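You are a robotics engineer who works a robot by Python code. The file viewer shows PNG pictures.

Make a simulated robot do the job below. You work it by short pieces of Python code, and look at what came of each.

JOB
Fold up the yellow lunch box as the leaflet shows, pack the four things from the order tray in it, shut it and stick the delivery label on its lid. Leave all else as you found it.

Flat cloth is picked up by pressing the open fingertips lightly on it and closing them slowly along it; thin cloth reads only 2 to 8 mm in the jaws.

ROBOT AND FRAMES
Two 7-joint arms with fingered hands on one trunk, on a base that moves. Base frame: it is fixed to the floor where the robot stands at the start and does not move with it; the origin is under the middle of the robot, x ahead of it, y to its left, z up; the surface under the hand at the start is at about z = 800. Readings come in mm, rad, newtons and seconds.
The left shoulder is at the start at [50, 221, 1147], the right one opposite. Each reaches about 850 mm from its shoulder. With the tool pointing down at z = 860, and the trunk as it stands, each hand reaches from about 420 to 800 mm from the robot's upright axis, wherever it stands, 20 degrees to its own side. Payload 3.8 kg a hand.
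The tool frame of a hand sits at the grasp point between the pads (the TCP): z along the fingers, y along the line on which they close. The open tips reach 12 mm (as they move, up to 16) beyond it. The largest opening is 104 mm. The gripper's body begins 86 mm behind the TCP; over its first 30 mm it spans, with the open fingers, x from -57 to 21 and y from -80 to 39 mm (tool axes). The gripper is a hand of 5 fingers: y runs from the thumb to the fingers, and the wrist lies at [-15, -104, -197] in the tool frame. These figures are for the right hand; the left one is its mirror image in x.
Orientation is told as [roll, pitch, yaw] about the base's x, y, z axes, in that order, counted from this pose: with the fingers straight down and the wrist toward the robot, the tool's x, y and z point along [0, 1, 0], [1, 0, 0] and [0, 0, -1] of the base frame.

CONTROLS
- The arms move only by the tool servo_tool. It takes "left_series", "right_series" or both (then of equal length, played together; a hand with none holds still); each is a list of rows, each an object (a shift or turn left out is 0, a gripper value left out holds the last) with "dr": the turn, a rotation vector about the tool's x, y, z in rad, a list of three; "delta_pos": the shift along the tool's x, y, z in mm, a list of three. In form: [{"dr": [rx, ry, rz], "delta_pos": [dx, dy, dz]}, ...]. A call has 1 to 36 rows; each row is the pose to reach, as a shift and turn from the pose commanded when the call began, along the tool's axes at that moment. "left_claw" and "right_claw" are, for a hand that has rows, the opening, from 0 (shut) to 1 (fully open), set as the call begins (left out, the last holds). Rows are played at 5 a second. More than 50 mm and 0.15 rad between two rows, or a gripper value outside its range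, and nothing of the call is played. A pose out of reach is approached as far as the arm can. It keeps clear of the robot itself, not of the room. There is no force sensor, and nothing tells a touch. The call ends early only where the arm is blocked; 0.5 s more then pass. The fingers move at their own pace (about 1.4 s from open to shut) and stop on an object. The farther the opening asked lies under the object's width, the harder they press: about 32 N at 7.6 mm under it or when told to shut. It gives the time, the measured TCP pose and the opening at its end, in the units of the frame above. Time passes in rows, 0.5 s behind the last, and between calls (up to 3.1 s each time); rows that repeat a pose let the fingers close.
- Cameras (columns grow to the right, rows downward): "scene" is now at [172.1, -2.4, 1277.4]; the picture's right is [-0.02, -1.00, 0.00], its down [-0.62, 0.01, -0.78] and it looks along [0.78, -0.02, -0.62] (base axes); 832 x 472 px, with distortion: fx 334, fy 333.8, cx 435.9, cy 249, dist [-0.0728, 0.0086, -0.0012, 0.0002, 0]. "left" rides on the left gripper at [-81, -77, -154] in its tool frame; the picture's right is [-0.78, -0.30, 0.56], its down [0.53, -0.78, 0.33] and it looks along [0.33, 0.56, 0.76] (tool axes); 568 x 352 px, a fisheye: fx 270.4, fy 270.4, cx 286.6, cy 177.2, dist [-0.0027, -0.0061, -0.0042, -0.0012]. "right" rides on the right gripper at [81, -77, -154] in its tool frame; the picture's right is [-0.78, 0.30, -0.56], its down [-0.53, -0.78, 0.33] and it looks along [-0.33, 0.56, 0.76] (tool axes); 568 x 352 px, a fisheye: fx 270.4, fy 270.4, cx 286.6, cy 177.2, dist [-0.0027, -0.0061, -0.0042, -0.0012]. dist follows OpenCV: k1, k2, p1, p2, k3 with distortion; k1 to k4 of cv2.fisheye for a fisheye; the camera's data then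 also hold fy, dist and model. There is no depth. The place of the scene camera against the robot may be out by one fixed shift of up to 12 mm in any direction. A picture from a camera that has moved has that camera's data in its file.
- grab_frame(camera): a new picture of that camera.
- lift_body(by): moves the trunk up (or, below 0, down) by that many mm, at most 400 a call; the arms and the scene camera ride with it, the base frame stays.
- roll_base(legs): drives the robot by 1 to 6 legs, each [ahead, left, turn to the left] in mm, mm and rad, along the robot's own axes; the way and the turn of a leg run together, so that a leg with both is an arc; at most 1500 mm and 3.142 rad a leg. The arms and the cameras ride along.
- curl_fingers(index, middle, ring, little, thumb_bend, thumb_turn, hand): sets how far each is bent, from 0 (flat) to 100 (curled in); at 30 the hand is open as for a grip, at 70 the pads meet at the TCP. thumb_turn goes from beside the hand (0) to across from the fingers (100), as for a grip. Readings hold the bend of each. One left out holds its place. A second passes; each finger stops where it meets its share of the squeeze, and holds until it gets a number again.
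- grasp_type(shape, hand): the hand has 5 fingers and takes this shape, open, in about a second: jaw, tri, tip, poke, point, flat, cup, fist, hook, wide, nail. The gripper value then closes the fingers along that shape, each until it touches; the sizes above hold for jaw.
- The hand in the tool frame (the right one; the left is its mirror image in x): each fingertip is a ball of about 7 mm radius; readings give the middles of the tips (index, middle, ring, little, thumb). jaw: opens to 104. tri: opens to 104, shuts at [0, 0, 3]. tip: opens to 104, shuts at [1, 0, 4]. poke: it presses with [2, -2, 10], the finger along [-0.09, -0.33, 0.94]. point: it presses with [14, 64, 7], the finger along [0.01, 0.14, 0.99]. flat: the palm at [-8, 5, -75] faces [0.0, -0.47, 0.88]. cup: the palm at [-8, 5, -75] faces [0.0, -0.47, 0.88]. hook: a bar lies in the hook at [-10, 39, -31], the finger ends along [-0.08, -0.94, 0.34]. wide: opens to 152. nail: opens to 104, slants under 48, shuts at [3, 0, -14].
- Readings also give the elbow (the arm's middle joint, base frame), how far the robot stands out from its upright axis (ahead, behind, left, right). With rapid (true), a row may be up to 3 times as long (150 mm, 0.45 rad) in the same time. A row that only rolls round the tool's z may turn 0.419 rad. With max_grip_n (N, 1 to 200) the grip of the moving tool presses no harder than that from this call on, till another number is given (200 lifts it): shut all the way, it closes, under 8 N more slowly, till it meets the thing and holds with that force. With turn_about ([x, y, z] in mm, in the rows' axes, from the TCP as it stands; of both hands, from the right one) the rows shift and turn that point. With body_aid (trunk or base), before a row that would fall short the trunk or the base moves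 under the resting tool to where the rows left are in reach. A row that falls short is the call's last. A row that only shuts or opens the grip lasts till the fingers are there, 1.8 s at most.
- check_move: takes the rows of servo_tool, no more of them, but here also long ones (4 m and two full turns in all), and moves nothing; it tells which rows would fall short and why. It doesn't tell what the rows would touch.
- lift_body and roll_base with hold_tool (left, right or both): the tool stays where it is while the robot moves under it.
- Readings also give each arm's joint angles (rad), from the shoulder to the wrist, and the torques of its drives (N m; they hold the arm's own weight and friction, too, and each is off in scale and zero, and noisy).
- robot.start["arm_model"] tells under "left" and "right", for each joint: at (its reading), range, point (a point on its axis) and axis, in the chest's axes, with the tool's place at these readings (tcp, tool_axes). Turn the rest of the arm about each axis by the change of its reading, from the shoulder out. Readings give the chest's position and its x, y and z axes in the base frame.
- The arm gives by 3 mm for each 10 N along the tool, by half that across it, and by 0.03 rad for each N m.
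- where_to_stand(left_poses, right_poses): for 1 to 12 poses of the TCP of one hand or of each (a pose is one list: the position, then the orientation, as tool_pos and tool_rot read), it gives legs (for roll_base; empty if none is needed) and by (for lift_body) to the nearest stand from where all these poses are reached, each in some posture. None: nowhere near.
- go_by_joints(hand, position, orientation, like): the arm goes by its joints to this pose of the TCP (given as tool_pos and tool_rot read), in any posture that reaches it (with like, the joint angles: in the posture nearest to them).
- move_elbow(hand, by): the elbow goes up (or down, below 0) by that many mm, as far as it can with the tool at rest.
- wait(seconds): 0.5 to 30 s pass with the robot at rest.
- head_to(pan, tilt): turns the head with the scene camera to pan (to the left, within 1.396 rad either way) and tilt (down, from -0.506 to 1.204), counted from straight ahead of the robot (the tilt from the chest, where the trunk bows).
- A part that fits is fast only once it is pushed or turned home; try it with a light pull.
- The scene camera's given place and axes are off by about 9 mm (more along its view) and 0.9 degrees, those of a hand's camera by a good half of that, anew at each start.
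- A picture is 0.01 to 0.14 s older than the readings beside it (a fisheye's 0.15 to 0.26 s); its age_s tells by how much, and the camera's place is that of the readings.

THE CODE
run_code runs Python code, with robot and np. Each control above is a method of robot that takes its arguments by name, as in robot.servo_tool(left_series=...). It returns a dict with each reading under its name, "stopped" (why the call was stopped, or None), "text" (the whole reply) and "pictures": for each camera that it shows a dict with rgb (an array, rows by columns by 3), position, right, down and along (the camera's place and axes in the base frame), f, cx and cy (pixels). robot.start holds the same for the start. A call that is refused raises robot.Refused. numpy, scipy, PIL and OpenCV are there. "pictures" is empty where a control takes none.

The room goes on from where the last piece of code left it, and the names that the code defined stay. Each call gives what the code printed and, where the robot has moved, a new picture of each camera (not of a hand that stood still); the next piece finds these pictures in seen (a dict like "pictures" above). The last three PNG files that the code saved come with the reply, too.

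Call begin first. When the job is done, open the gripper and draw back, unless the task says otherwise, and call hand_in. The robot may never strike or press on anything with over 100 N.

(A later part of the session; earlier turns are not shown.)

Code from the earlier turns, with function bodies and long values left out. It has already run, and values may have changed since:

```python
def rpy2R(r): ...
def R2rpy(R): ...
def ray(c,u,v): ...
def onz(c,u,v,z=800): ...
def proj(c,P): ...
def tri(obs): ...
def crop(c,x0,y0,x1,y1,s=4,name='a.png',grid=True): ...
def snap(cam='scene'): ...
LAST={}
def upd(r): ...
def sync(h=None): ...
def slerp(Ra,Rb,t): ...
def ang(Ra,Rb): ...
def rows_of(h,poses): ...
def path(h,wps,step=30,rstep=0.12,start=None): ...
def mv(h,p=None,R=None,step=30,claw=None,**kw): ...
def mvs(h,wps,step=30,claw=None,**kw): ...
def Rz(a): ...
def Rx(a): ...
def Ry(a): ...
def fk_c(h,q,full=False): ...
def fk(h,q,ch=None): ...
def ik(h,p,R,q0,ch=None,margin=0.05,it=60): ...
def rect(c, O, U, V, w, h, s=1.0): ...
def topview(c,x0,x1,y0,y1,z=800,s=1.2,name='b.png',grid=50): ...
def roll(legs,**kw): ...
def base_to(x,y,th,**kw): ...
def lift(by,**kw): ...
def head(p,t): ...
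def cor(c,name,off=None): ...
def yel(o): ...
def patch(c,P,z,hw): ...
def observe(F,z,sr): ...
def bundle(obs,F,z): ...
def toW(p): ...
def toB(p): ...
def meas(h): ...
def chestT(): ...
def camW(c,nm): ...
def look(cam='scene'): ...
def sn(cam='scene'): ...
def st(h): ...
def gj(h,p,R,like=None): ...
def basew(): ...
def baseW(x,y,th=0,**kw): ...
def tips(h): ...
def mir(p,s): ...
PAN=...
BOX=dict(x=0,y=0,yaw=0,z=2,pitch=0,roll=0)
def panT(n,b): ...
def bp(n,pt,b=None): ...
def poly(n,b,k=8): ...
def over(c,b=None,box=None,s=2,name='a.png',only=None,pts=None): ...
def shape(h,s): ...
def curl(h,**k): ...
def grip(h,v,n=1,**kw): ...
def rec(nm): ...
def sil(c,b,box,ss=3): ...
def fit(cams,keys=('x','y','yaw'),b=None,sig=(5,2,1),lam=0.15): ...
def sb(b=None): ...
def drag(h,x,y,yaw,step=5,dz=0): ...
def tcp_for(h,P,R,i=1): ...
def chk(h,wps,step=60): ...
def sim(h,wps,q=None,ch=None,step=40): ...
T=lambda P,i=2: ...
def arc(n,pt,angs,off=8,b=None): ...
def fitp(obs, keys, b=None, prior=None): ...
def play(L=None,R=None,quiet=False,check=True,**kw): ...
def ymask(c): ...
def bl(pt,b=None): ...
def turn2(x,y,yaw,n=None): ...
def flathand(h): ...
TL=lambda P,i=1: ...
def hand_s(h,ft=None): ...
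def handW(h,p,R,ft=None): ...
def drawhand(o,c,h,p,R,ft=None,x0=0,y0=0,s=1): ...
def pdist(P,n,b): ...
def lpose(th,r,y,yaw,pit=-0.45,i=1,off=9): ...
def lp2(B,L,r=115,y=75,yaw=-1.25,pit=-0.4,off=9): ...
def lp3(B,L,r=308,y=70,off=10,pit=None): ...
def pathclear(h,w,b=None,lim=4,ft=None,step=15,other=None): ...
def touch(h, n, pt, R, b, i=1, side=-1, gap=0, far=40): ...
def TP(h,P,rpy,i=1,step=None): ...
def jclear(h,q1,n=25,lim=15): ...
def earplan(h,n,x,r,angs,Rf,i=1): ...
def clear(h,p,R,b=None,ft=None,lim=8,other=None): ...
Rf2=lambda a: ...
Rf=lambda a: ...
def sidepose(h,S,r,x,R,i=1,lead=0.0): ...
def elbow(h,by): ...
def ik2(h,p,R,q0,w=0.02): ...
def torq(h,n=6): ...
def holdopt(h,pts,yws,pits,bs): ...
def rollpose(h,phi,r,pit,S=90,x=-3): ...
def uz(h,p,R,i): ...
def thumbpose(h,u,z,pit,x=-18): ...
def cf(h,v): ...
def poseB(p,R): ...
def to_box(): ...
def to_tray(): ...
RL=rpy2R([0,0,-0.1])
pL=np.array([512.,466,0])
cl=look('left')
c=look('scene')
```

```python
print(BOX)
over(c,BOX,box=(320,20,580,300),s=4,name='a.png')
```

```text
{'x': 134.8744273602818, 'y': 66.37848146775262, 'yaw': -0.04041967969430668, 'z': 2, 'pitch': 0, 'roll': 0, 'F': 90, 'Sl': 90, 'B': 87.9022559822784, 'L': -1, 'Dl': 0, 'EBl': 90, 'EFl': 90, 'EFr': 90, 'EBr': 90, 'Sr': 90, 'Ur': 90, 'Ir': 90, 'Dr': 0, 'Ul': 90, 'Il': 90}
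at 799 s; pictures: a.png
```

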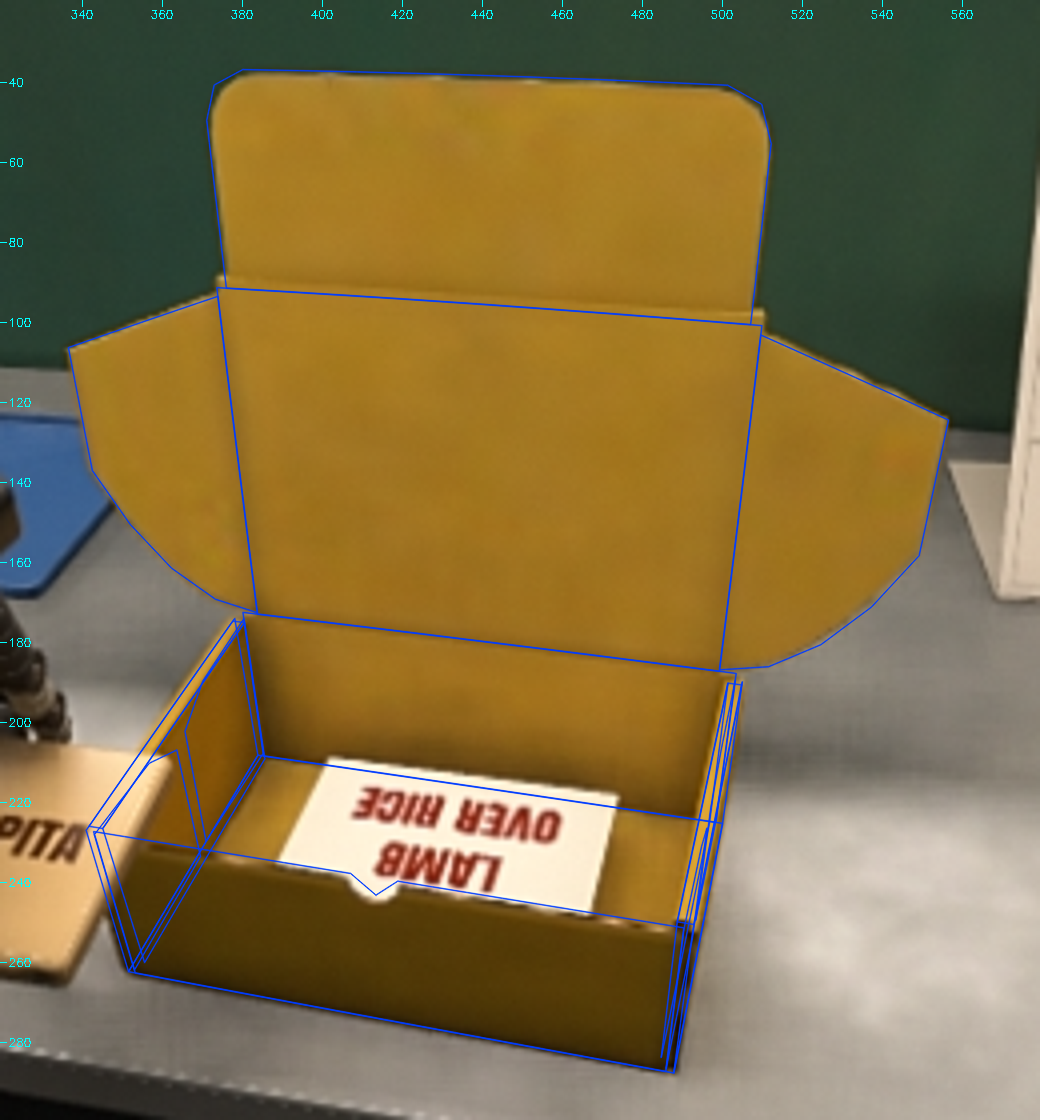

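```python
RB=rpy2R([0,0,-0.04])
w=[(np.array([60,100,160.]),RB),(np.array([136,64,140.]),RB),(np.array([137,64,62.]),RB)]
print(pathclear('left',w+[(np.array([137,64,44.]),RB)],lim=15))
mvs('left',w,step=18)
c=look('scene'); crop(c,320,120,560,300,5,'a.png')
```

```text
{'L:M': 13, 'B:M': 12}
L pos [138.1  64.6  61.7] rpy [-0.    0.   -0.04] err [ 1.1  0.6 -0.3] 0.005 gap 105.9 q [ 0.92  0.45 -0.69  1.57  0.46 -1.38  0.58]
at 803 s; pictures: scene, left, a.png
```

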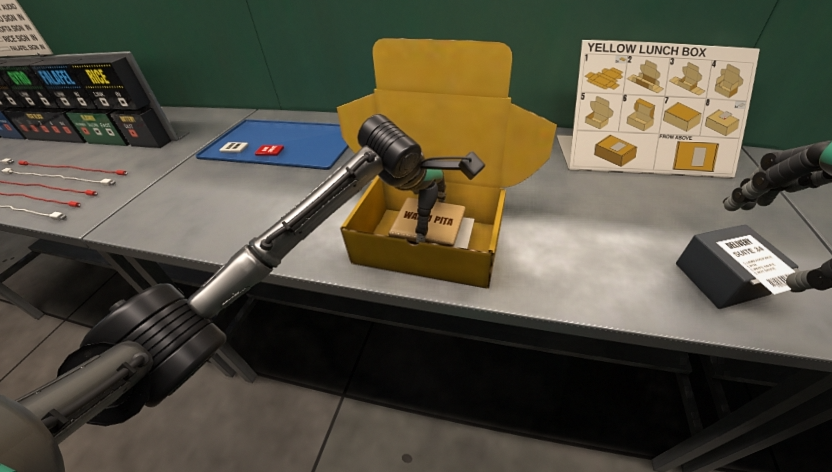

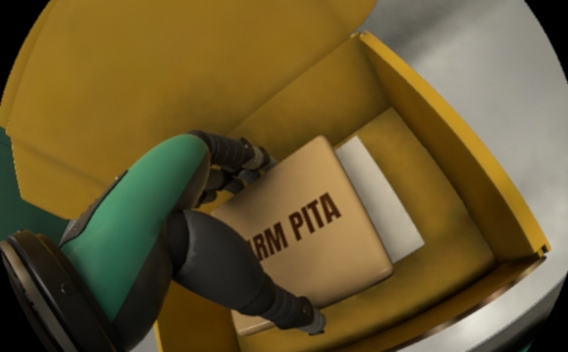

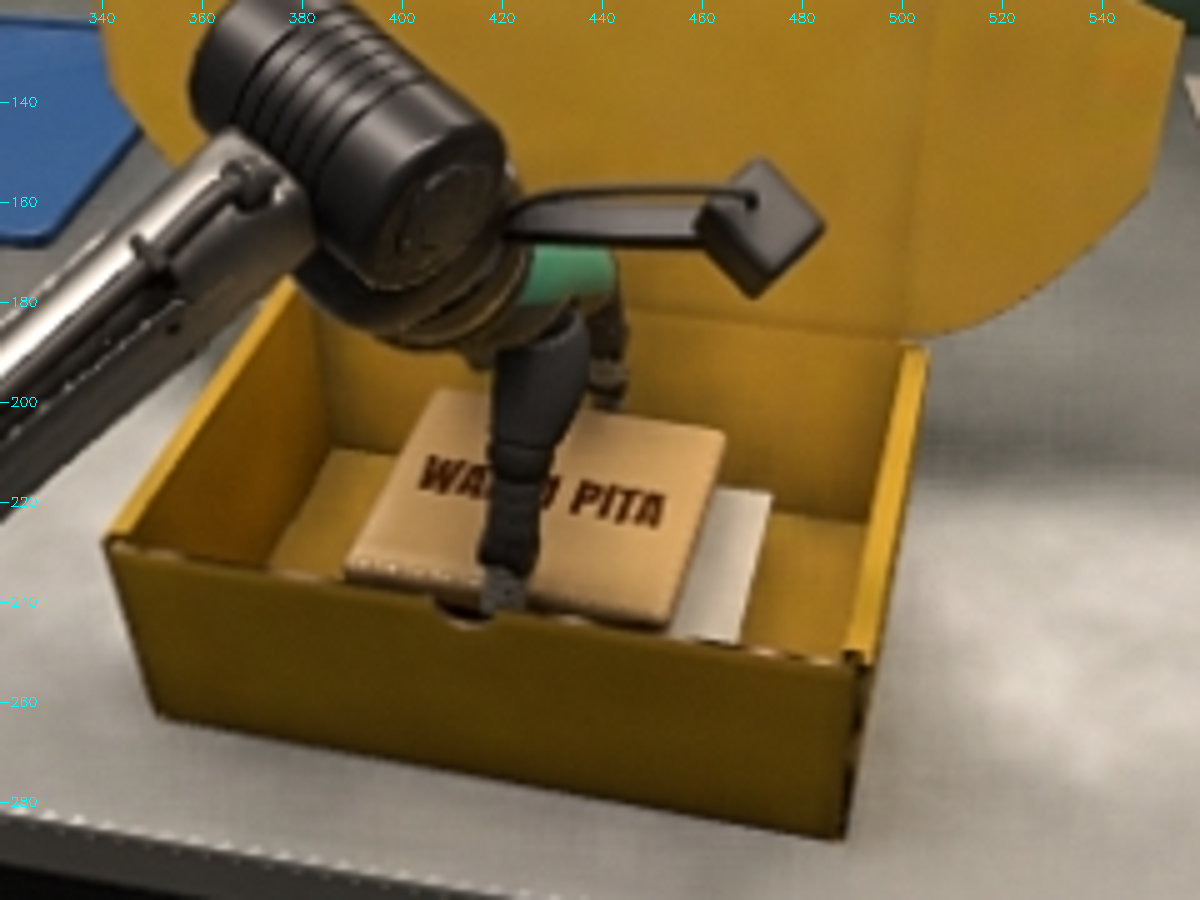

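```python
mvs('left',[(np.array([138,63,52.]),RB),(np.array([138,63,44.]),RB)],step=6)
grip('left',0.78,2)
print(st('left'))
mvs('left',[(np.array([137,63,70.]),RB),(np.array([135,63,140.]),RB),(np.array([-30,200,160.]),RB)],step=25)
c=look('scene'); over(c,BOX,box=(320,120,560,300),s=5,name='a.png',only=['base'])
```

```text
L pos [138.2  62.5  45.5] rpy [-0.    0.   -0.04] err [ 0.2 -0.5  1.5] 0.005 gap 105.8 q [ 0.89  0.45 -0.7   1.55  0.45 -1.34  0.58]
L pos [138.4  64.1  44.4] rpy [-0.    0.   -0.04] err [0.4 1.1 0.4] 0.005 gap 120.7 q [ 0.89  0.45 -0.7   1.55  0.44 -1.34  0.58]
L pos [-30.6 202.  162.4] rpy [-0.    0.   -0.04] err [-0.6  2.   2.4] 0.004 gap 120.7 q [ 0.4   1.06 -0.06  2.3   0.92 -1.53  0.61]
at 809 s; pictures: scene, left, a.png
```

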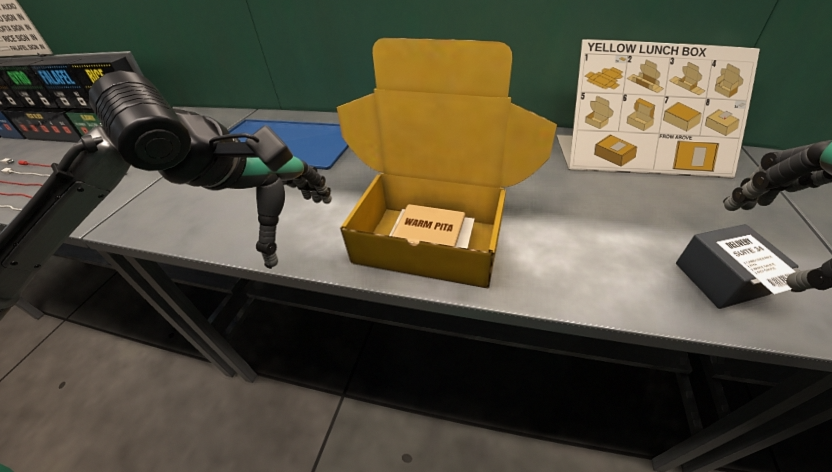

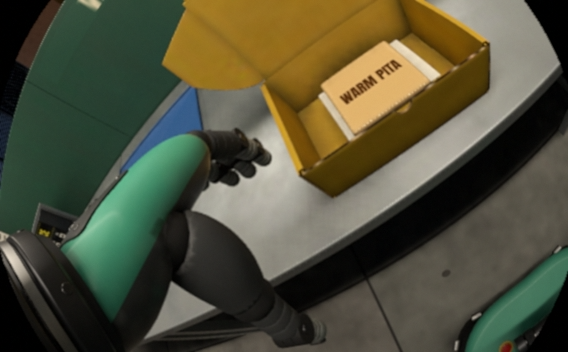

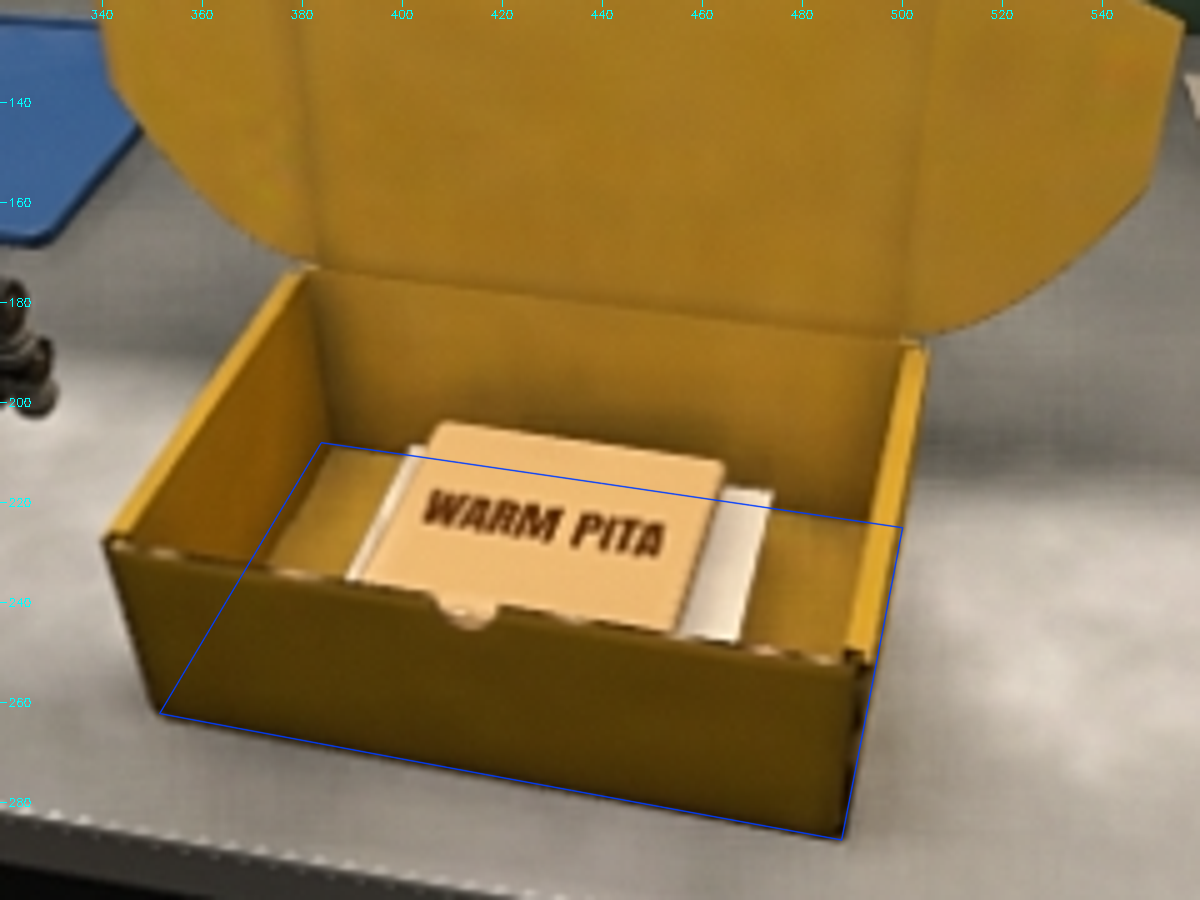

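```python
shape('left','tri')
to_tray()
grip('left',0.68,1)
RL=rpy2R([0,0,0.1]);pL=np.array([417.,609,0])
mvs('left',[(pL+[-60,-20,130],RL),(pL+[0,0,70],RL)],step=30)
print(tips('left'))
cl=look('left'); topview(cl,340,500,530,800,z=14,s=4,name='b.png',grid=20)
c=look('scene'); crop(c,300,120,560,290,4,'a.png')
```

```text
[] None [-129.8, 590.4, -0.199]
base [-495.676  436.103   -0.343]
[] None [95.9, 606.6, -0.224]
base [-269.989  419.723   -0.368]
L pos [419.6 609.2  66.8] rpy [-0.   0.   0.1] err [ 2.6  0.2 -3.2] 0.004 gap 70.6 q [ 0.61  0.89 -0.28  1.64  0.56 -1.35  0.7 ]
[[462.159 604.458  62.685]
 [460.397 622.675  63.23 ]
 [410.085 633.588 121.431]
 [407.558 644.612 129.199]
 [376.367 604.938  64.143]]
at 823 s; pictures: scene, right, left, b.png, a.png
```

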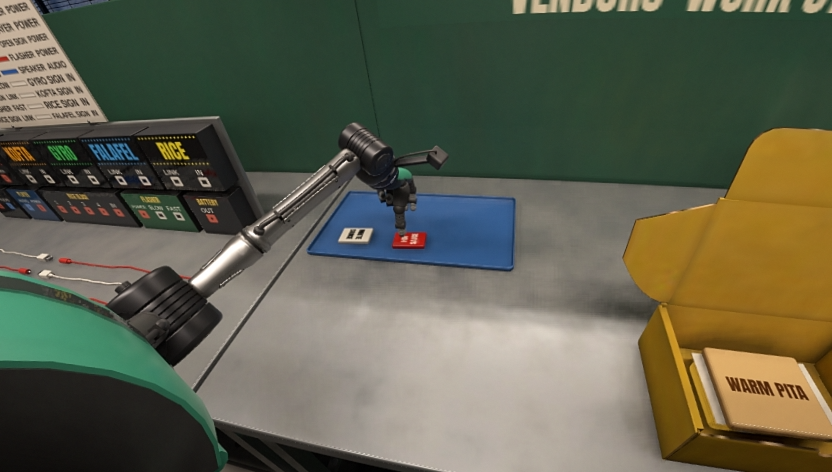

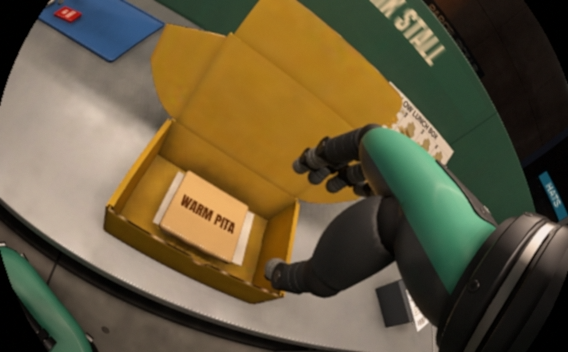

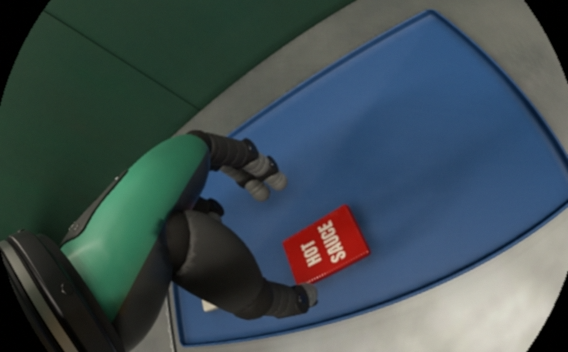

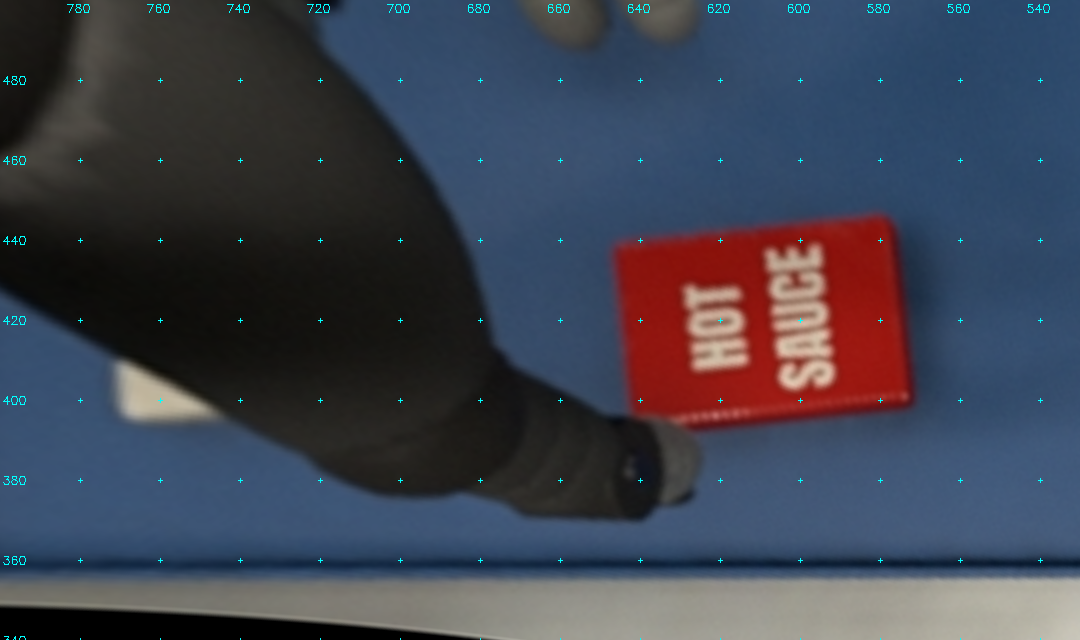

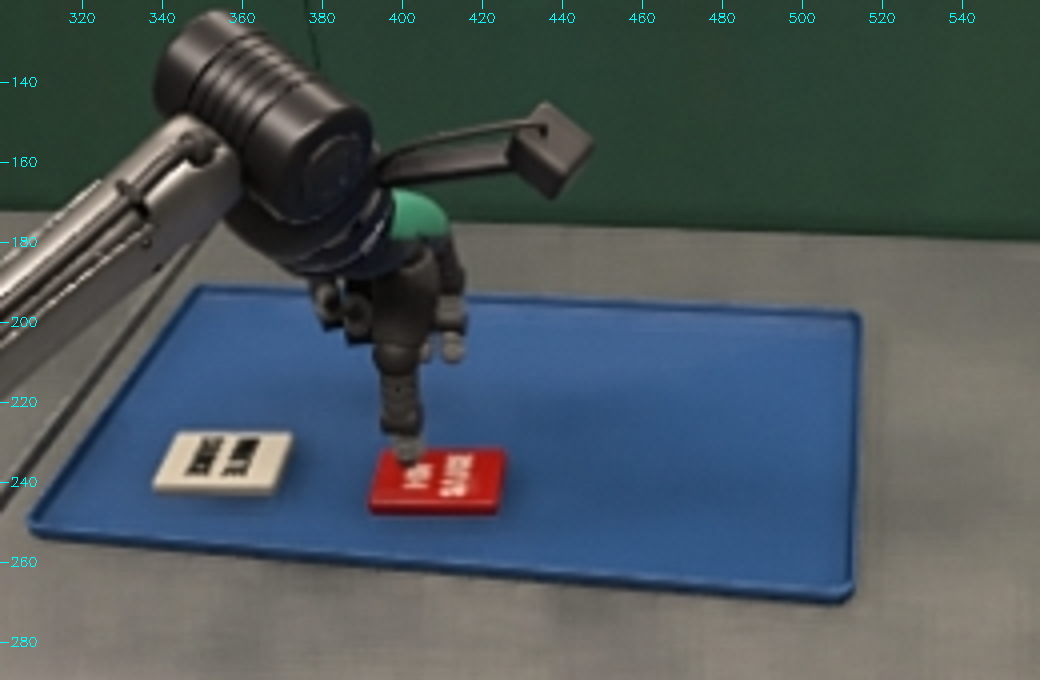

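```python
def pick_sauce(pL,RL):
    grip('left',0.62,1)
    mvs('left',[(pL+[0,0,40],RL),(pL+[0,0,22],RL)],step=15)
    for z in (18,16,14.5):
        mv('left',pL+[0,0,z],RL,step=5)
        p,R=meas('left')
        if p[2]-z>1.5 or tips('left')[[0,1,4],2].min()<11.3: break
    print(tips('left'))
    grip('left',0.2,3,max_grip_n=6)
    print(st('left'));print(tips('left'))
    mvs('left',[(pL+[0,0,25],RL),(pL+[0,0,50],RL)],step=8)
pL=np.array([419.5,607,0])
pick_sauce(pL,RL)
c=look('scene'); crop(c,300,120,560,290,4,'a.png')
```

```text
L pos [418.9 606.1  20.3] rpy [-0.   0.   0.1] err [-0.6 -0.9 -1.7] 0.003 gap 64.7 q [ 0.55  0.86 -0.31  1.59  0.51 -1.25  0.72]
L pos [419.7 605.9  16.2] rpy [-0.   0.   0.1] err [ 0.2 -1.1 -1.8] 0.003 gap 64.7 q [ 0.55  0.85 -0.31  1.58  0.5  -1.24  0.72]
L pos [420.5 606.5  14.8] rpy [-0.  -0.   0.1] err [ 1.  -0.5 -1.2] 0.005 gap 64.7 q [ 0.55  0.85 -0.31  1.58  0.5  -1.24  0.72]
L pos [420.8 606.5  15.1] rpy [-0.  -0.   0.1] err [ 1.3 -0.5  0.6] 0.006 gap 64.6 q [ 0.55  0.85 -0.31  1.58  0.5  -1.24  0.72]
[[460.947 601.208  11.816]
 [458.355 619.739  10.675]
 [410.988 630.797  69.714]
 [409.196 643.091  76.287]
 [381.072 601.788  12.101]]
L pos [418.2 604.7  15. ] rpy [-0.   0.   0.1] err [-1.3 -2.3  0.5] 0.002 gap 43.5 q [ 0.55  0.85 -0.31  1.58  0.5  -1.24  0.72]
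[[446.774 598.391  11.118]
 [444.967 616.601  10.882]
 [409.142 628.246  73.251]
 [406.453 639.146  79.229]
 [386.348 601.742  11.5  ]]
L pos [420.1 606.   49.7] rpy [-0.   0.   0.1] err [ 0.6 -1.  -0.3] 0.002 gap 43.1 q [ 0.59  0.87 -0.29  1.62  0.53 -1.32  0.7 ]
at 831 s; pictures: scene, left, a.png
```

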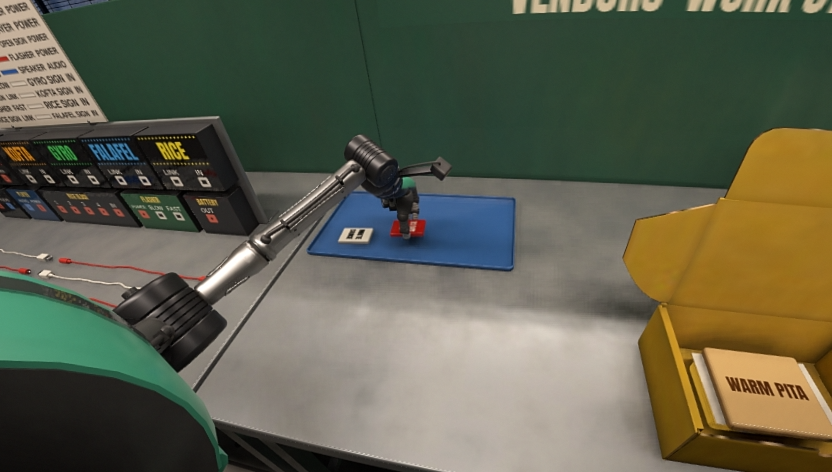

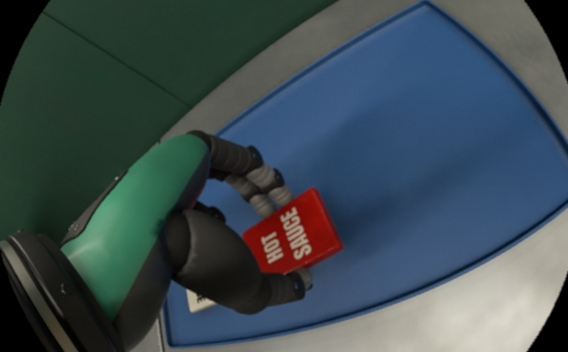

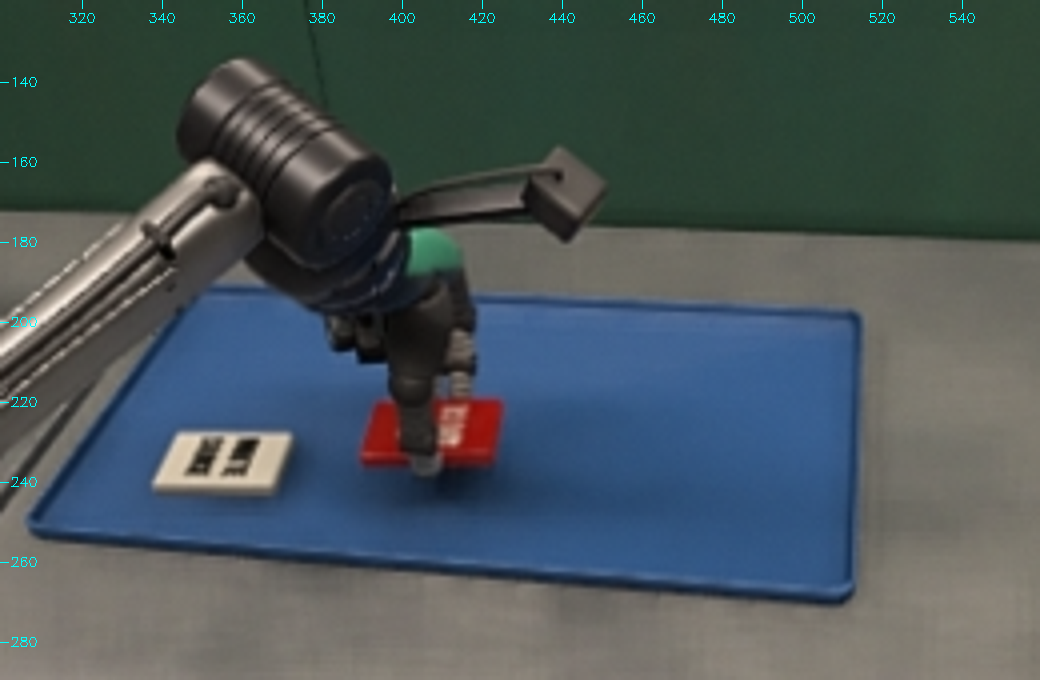

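```python
mvs('left',[(pL+[0,0,110],RL),(np.array([250,520,160.]),rpy2R([0,0,-0.3]))],step=25)
to_box()
w=[(np.array([60,90,160.]),RB),(np.array([140,27,140.]),RB),(np.array([141,27,72.]),RB)]
print(pathclear('left',w+[(np.array([141,27,57.]),RB)],lim=15))
mvs('left',w,step=20)
c=look('scene'); over(c,BOX,box=(320,120,560,300),s=5,name='a.png',only=['base'])
```

```text
L pos [251.  519.2 157.2] rpy [ 0.  -0.  -0.3] err [ 1.  -0.8 -2.8] 0.003 gap 42.9 q [ 0.39  1.05 -0.08  2.32  0.84 -1.57  0.72]
[] None [-126.1, 574.6, -0.207]
base [-494.283  419.936   -0.351]
[] None [-51.5, 89.9, 0.165]
base [-490.063  -70.454    0.021]
{}
L pos [142.3  29.   72.4] rpy [ 0.    0.   -0.04] err [1.3 2.  0.4] 0.004 gap 42.9 q [ 1.    0.35 -0.77  1.49  0.43 -1.4   0.63]
at 846 s; pictures: scene, right, left, a.png
```

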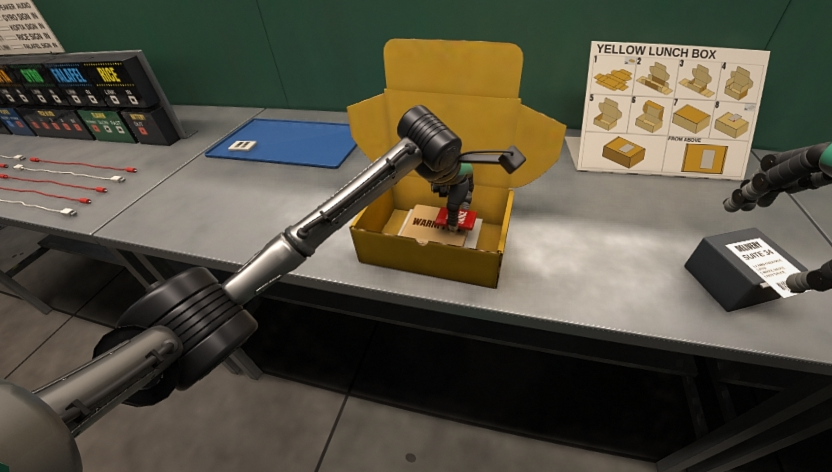

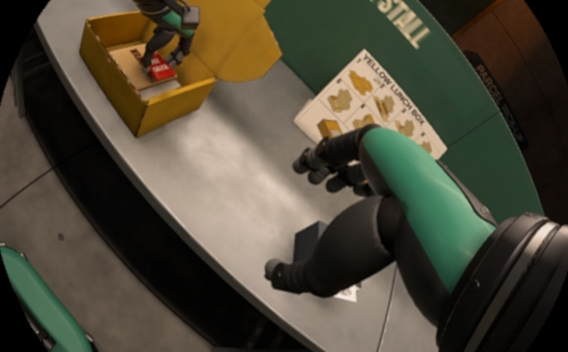

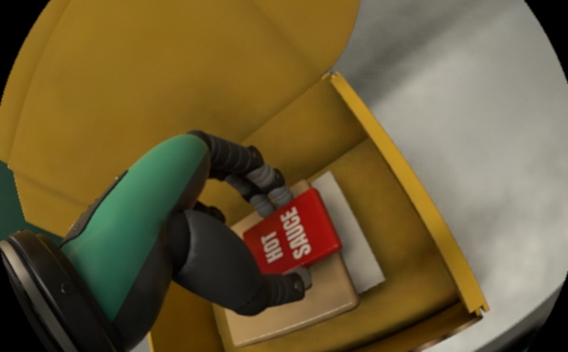

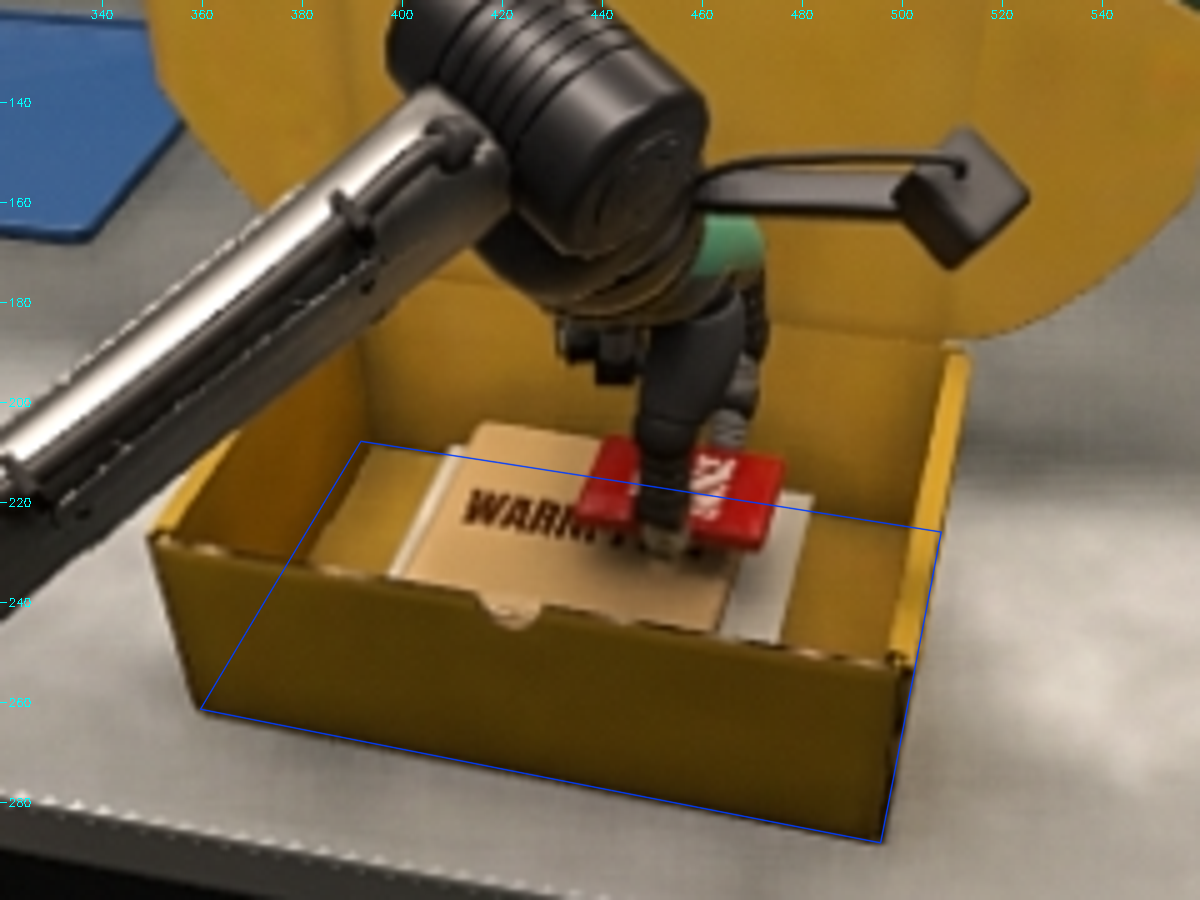

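```python
def put_sauce(x,y):
    mv('left',np.array([x,y,63.]),RB,step=6)
    for z in (59,57,55.5):
        mv('left',np.array([x,y,z]),RB,step=5)
        if meas('left')[0][2]-z>1.5: break
    grip('left',0.58,2)
    mvs('left',[(np.array([x,y,80.]),RB),(np.array([x,y,140.]),RB),(np.array([-30,200,160.]),RB)],step=25)
put_sauce(141,27)
c=look('scene'); over(c,BOX,box=(320,120,560,300),s=5,name='a.png',only=['base'])
to_tray()
RL=rpy2R([0,0,0.08]);pL=np.array([421.,732,0])
mvs('left',[(pL+[-60,-40,130],RL),(pL+[0,0,70],RL)],step=30)
cl=look('left'); topview(cl,340,500,620,850,z=14,s=4,name='b.png',grid=20)
```

```text
L pos [142.6  27.   63.1] rpy [ 0.    0.   -0.04] err [1.6 0.  0.1] 0.004 gap 42.9 q [ 0.99  0.34 -0.77  1.48  0.42 -1.38  0.64]
L pos [143.1  26.5  60. ] rpy [ 0.    0.   -0.04] err [ 2.1 -0.5  1. ] 0.004 gap 42.9 q [ 0.98  0.34 -0.78  1.48  0.41 -1.37  0.64]
L pos [142.6  26.7  57.7] rpy [ 0.   -0.   -0.04] err [ 1.6 -0.3  0.7] 0.002 gap 43.1 q [ 0.99  0.35 -0.79  1.47  0.42 -1.36  0.65]
L pos [142.7  26.6  57.6] rpy [ 0.   -0.   -0.04] err [ 1.7 -0.4  2.1] 0.003 gap 43.3 q [ 0.99  0.35 -0.79  1.47  0.42 -1.36  0.65]
L pos [-31.1 199.1 158.1] rpy [ 0.   -0.   -0.04] err [-1.1 -0.9 -1.9] 0.002 gap 59.2 q [ 0.48  1.05 -0.17  2.28  0.89 -1.52  0.64]
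[] None [-122.3, 580.5, -0.207]
base [-489.675  425.229   -0.351]
[] None [98.3, 605.9, -0.205]
base [-267.714  418.686   -0.349]
L pos [420.9 730.4  66.7] rpy [-0.    0.01  0.08] err [-0.1 -1.6 -3.3] 0.007 gap 59.2 q [ 0.4   1.05 -0.05  1.55  0.78 -1.19  0.46]
at 865 s; pictures: scene, right, left, a.png, b.png
```

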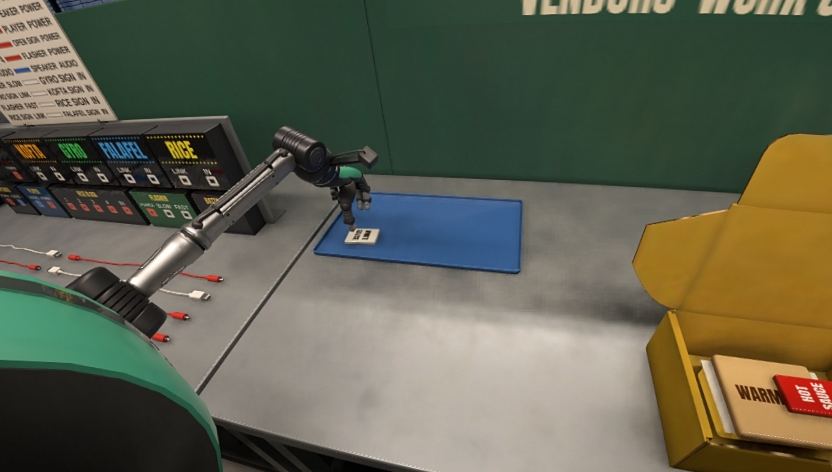

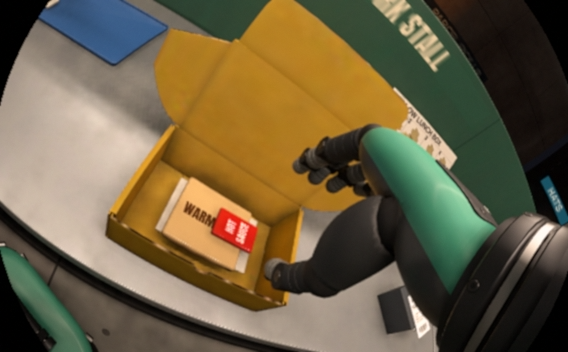

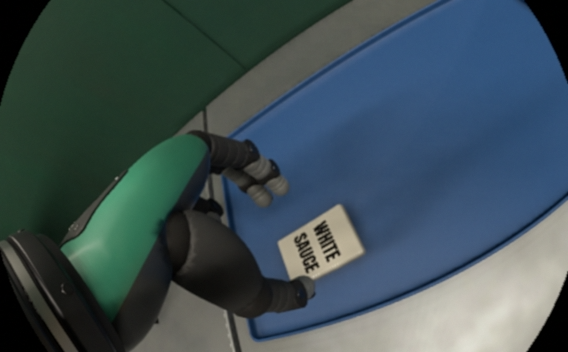

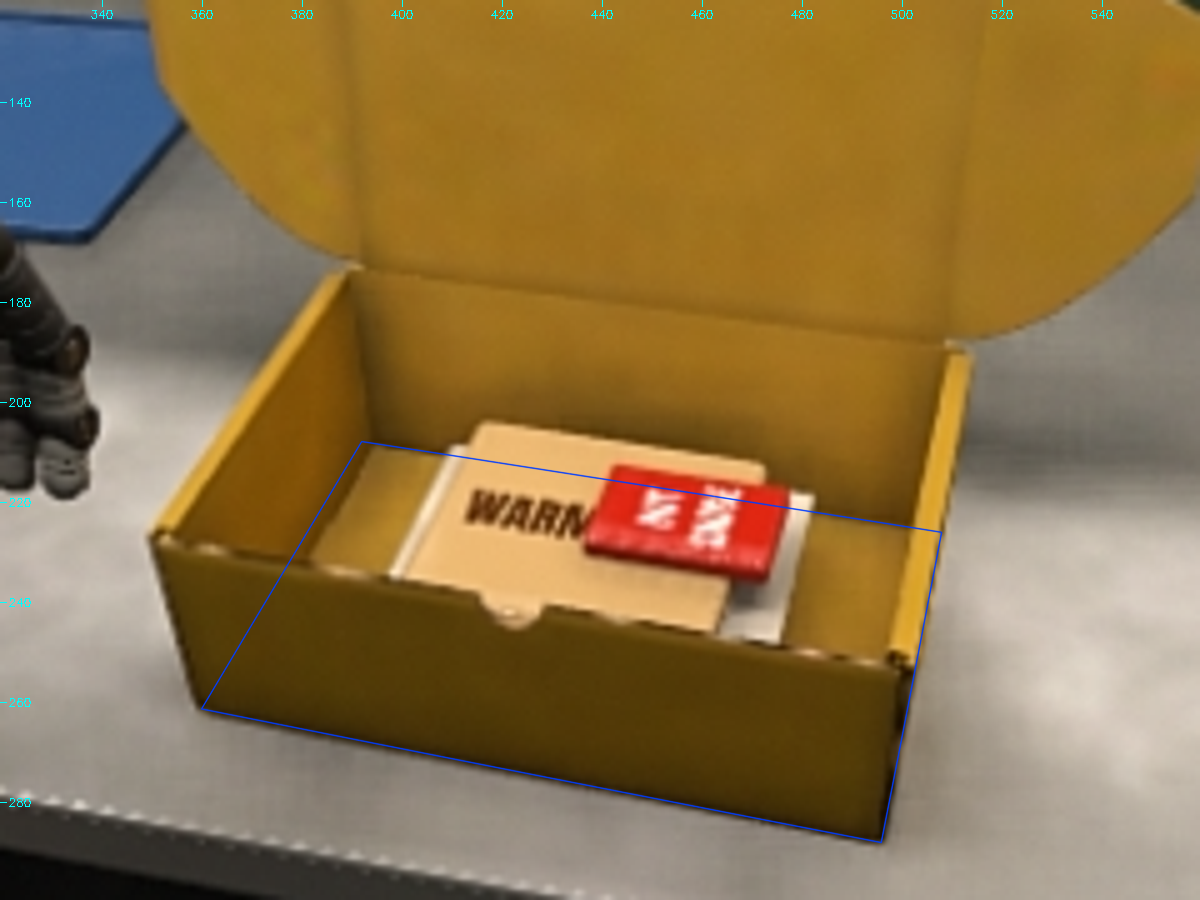

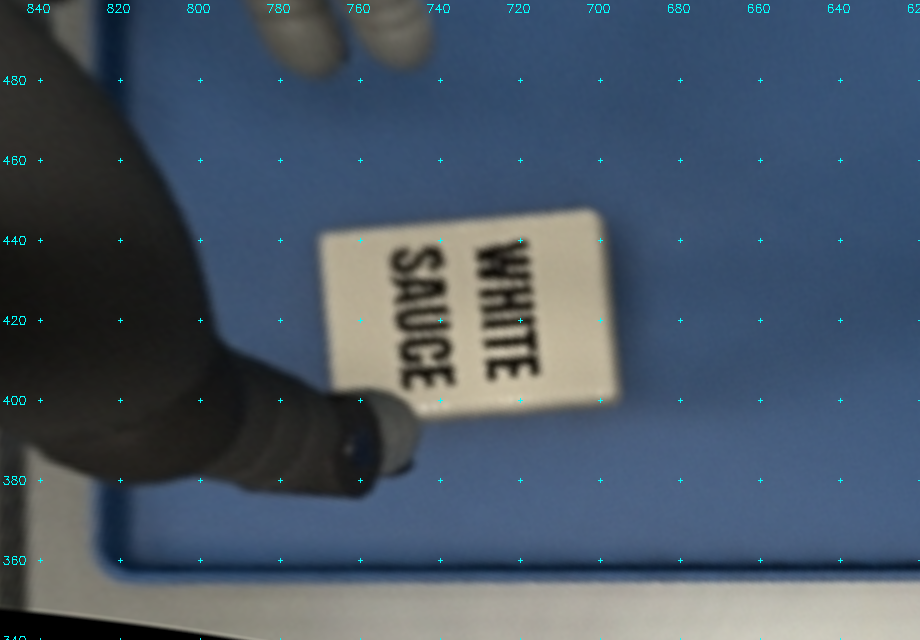

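```python
pL=np.array([421.,731.5,0])
pick_sauce(pL,RL)
assert 38<LAST['left_finger_gap']<48
mvs('left',[(pL+[0,0,110],RL),(np.array([250,520,160.]),rpy2R([0,0,-0.3]))],step=25)
to_box()
w=[(np.array([60,130,160.]),RB),(np.array([141,101,140.]),RB),(np.array([142,101,72.]),RB)]
print(pathclear('left',w+[(np.array([142,101,57.]),RB)],lim=15))
mvs('left',w,step=20)
c=look('scene'); over(c,BOX,box=(320,120,560,300),s=5,name='a.png',only=['base'])
```

```text
L pos [423.3 732.1  21.1] rpy [-0.    0.    0.08] err [ 2.3  0.6 -0.9] 0.004 gap 62.4 q [ 0.37  1.   -0.08  1.49  0.74 -1.09  0.45]
L pos [421.8 730.8  17.4] rpy [-0.    0.    0.08] err [ 0.8 -0.7 -0.6] 0.004 gap 62.4 q [ 0.36  1.   -0.08  1.49  0.73 -1.09  0.45]
L pos [421.7 731.4  16.3] rpy [-0.    0.    0.08] err [ 0.7 -0.1  0.3] 0.004 gap 62.7 q [ 0.35  1.   -0.08  1.49  0.73 -1.08  0.45]
L pos [422.1 731.3  15.9] rpy [-0.   -0.    0.08] err [ 1.1 -0.2  1.4] 0.003 gap 62.7 q [ 0.36  0.99 -0.08  1.48  0.73 -1.08  0.45]
[[461.72  725.079  11.748]
 [460.008 743.401  11.93 ]
 [413.458 755.821  70.368]
 [411.009 766.673  78.156]
 [382.698 727.517  13.061]]
L pos [421.3 732.   15.3] rpy [-0.    0.    0.07] err [0.3 0.5 0.8] 0.006 gap 44.3 q [ 0.36  0.99 -0.08  1.48  0.73 -1.08  0.45]
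[[449.94  725.995  11.268]
 [448.232 743.416  11.216]
 [412.363 755.353  73.743]
 [410.186 767.14   79.41 ]
 [390.002 729.622  11.763]]
L pos [422.5 730.9  49.6] rpy [-0.    0.    0.08] err [ 1.5 -0.6 -0.4] 0.005 gap 43.0 q [ 0.39  1.03 -0.06  1.53  0.76 -1.16  0.45]
L pos [252.  519.7 160.9] rpy [ 0.   0.  -0.3] err [ 2.  -0.3  0.9] 0.006 gap 43.2 q [ 0.47  1.05 -0.16  2.31  0.84 -1.59  0.74]
[] None [-124.5, 582.6, -0.213]
base [-491.551  427.623   -0.357]
[] None [-41.7, 98.3, 0.153]
base [-479.158  -63.548    0.009]
{}
L pos [143.8 102.4  71.1] rpy [ 0.   -0.   -0.04] err [ 1.8  1.4 -0.9] 0.006 gap 43.2 q [ 0.92  0.51 -0.68  1.58  0.51 -1.36  0.56]
at 886 s; pictures: scene, right, left, a.png
```

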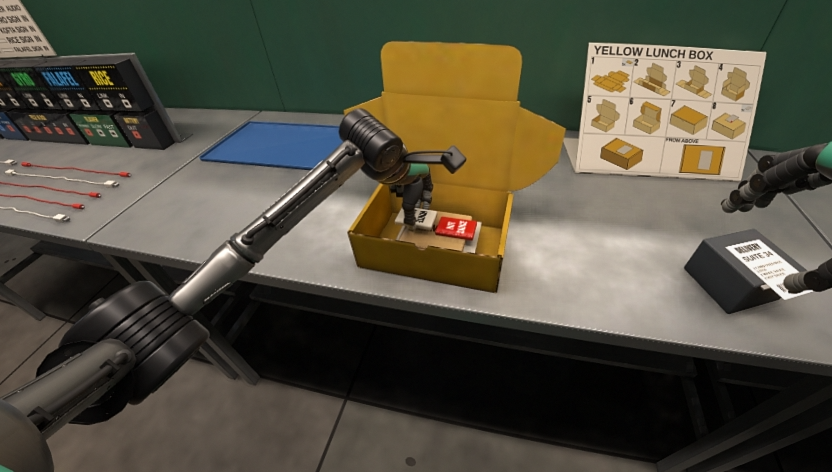

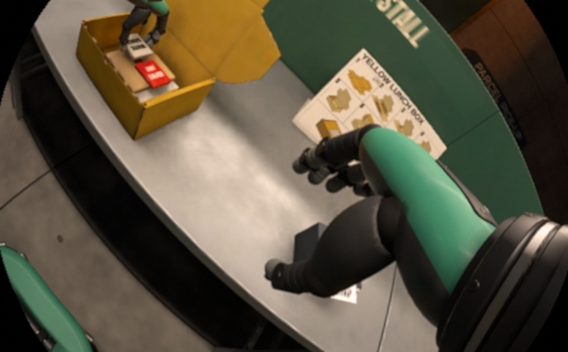

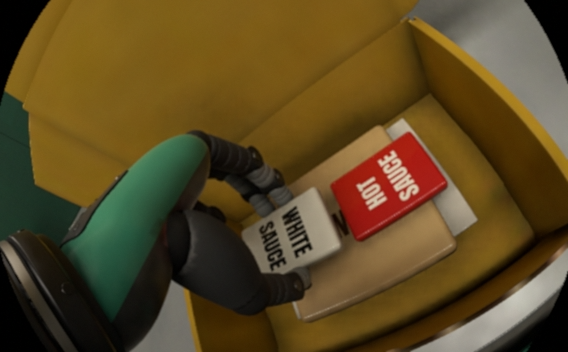

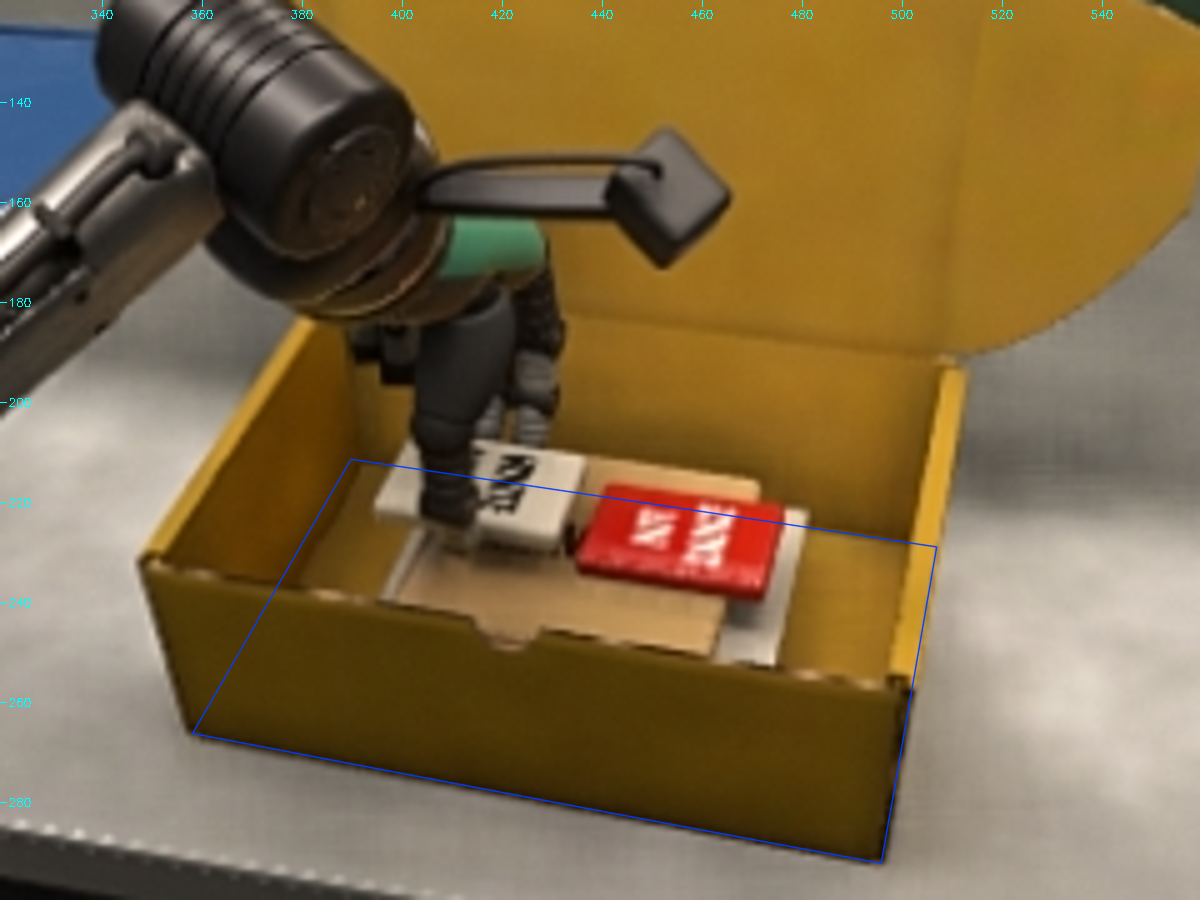

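```python
put_sauce(141,99.5)
c=look('scene'); over(c,BOX,box=(320,120,560,300),s=5,name='a.png',only=['base'])
crop(c,570,35,780,190,7,'b.png',grid=False)
print(PAN)
```

```text
L pos [142.4 100.5  62.1] rpy [ 0.   -0.   -0.04] err [ 1.4  1.  -0.9] 0.004 gap 43.2 q [ 0.91  0.5  -0.69  1.58  0.49 -1.35  0.56]
L pos [142.   97.9  59.9] rpy [-0.   -0.   -0.04] err [ 1.  -1.6  0.9] 0.006 gap 43.2 q [ 0.9   0.5  -0.69  1.58  0.49 -1.34  0.57]
L pos [141.5  98.2  59.6] rpy [ 0.   -0.01 -0.04] err [ 0.5 -1.3  2.6] 0.010 gap 43.2 q [ 0.9   0.51 -0.69  1.58  0.49 -1.34  0.57]
L pos [-27.6 201.2 159.3] rpy [-0.   -0.   -0.05] err [ 2.4  1.2 -0.7] 0.006 gap 59.3 q [ 0.45  1.08 -0.16  2.31  0.9  -1.51  0.67]
{'base': (None, None, None, [(-84.7, -129.0), (84.7, -129.0), (84.7, 129.0), (-84.7, 129.0)]), 'F': ('base', (-84.7, 0), (0, 1), [(-84.7, -125.5), (-84.7, 125.5), (-173.2, 125.5), (-173.2, 10), (-163.2, 0), (-173.2, -10), (-173.2, -125.5)]), 'B': ('base', (84.7, 0), (0, -1), [(84.7, -125.5), (84.7, 125.5), (175.2, 125.5), (175.2, -125.5)]), 'L': ('B', (175.2, 0), (0, -1), [(175.2, -117.5), (175.2, 117.5), (335.7, 117.5), (335.7, -117.5)]), 'T': ('L', (335.7, 0), (0, -1), [(335.7, -113), (335.7, 113), (402, 113), (415, 108), (420.7, 95), (420.7, -95), (415, -108), (402, -113)]), 'EFl': ('F', (0, 125.5), (1, 0), [(-86.7, 125.5), (-87.7, 206), (-156, 206), (-168, 180), (-171.5, 125.5)]), 'EBl': ('B', (0, 125.5), (1, 0), [(86.7, 125.5), (87.7, 206), (156, 206), (168, 180), (171.5, 125.5)]), 'Sl': ('base', (0, 129.0), (1, 0), [(-84.7, 129.0), (-84.7, 217.5), (84.7, 217.5), (84.7, 129.0)]), 'Ul': ('Sl', (0, 217.5), (1, 0), [(-82, 217.5), (-82, 224.0), (82, 224.0), (82, 217.5)]), 'Il': ('Ul', (0, 224.0), (1, 0), [(-82, 224), (-79.5, 310), (79.5, 310), (82, 224)]), 'Dl': ('L', (0, 117.5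), (1, 0), [(176, 117.5), (181, 140), (196, 162), (218, 181), (245, 196.5), (305, 196.5), (332, 117.5)]), 'EFr': ('F', (0, -125.5), (-1, 0), [(-86.7, -125.5), (-87.7, -206), (-156, -206), (-168, -180), (-171.5, -125.5)]), 'EBr': ('B', (0, -125.5), (-1, 0), [(86.7, -125.5), (87.7, -206), (156, -206), (168, -180), (171.5, -125.5)]), 'Sr': ('base', (0, -129.0), (-1, 0), [(-84.7, -129.0), (-84.7, -217.5), (84.7, -217.5), (84.7, -129.0)]), 'Ur': ('Sr', (0, -217.5), (-1, 0), [(-82, -217.5), (-82, -224.0), (82, -224.0), (82, -217.5)]), 'Ir': ('Ur', (0, -224.0), (-1, 0), [(-82, -224), (-79.5, -310), (79.5, -310), (82, -224)]), 'Dr': ('L', (0, -117.5), (-1, 0), [(176, -117.5), (181, -140), (196, -162), (218, -181), (245, -196.5), (305, -196.5), (332, -117.5)])}
at 893 s; pictures: scene, left, a.png, b.png
```

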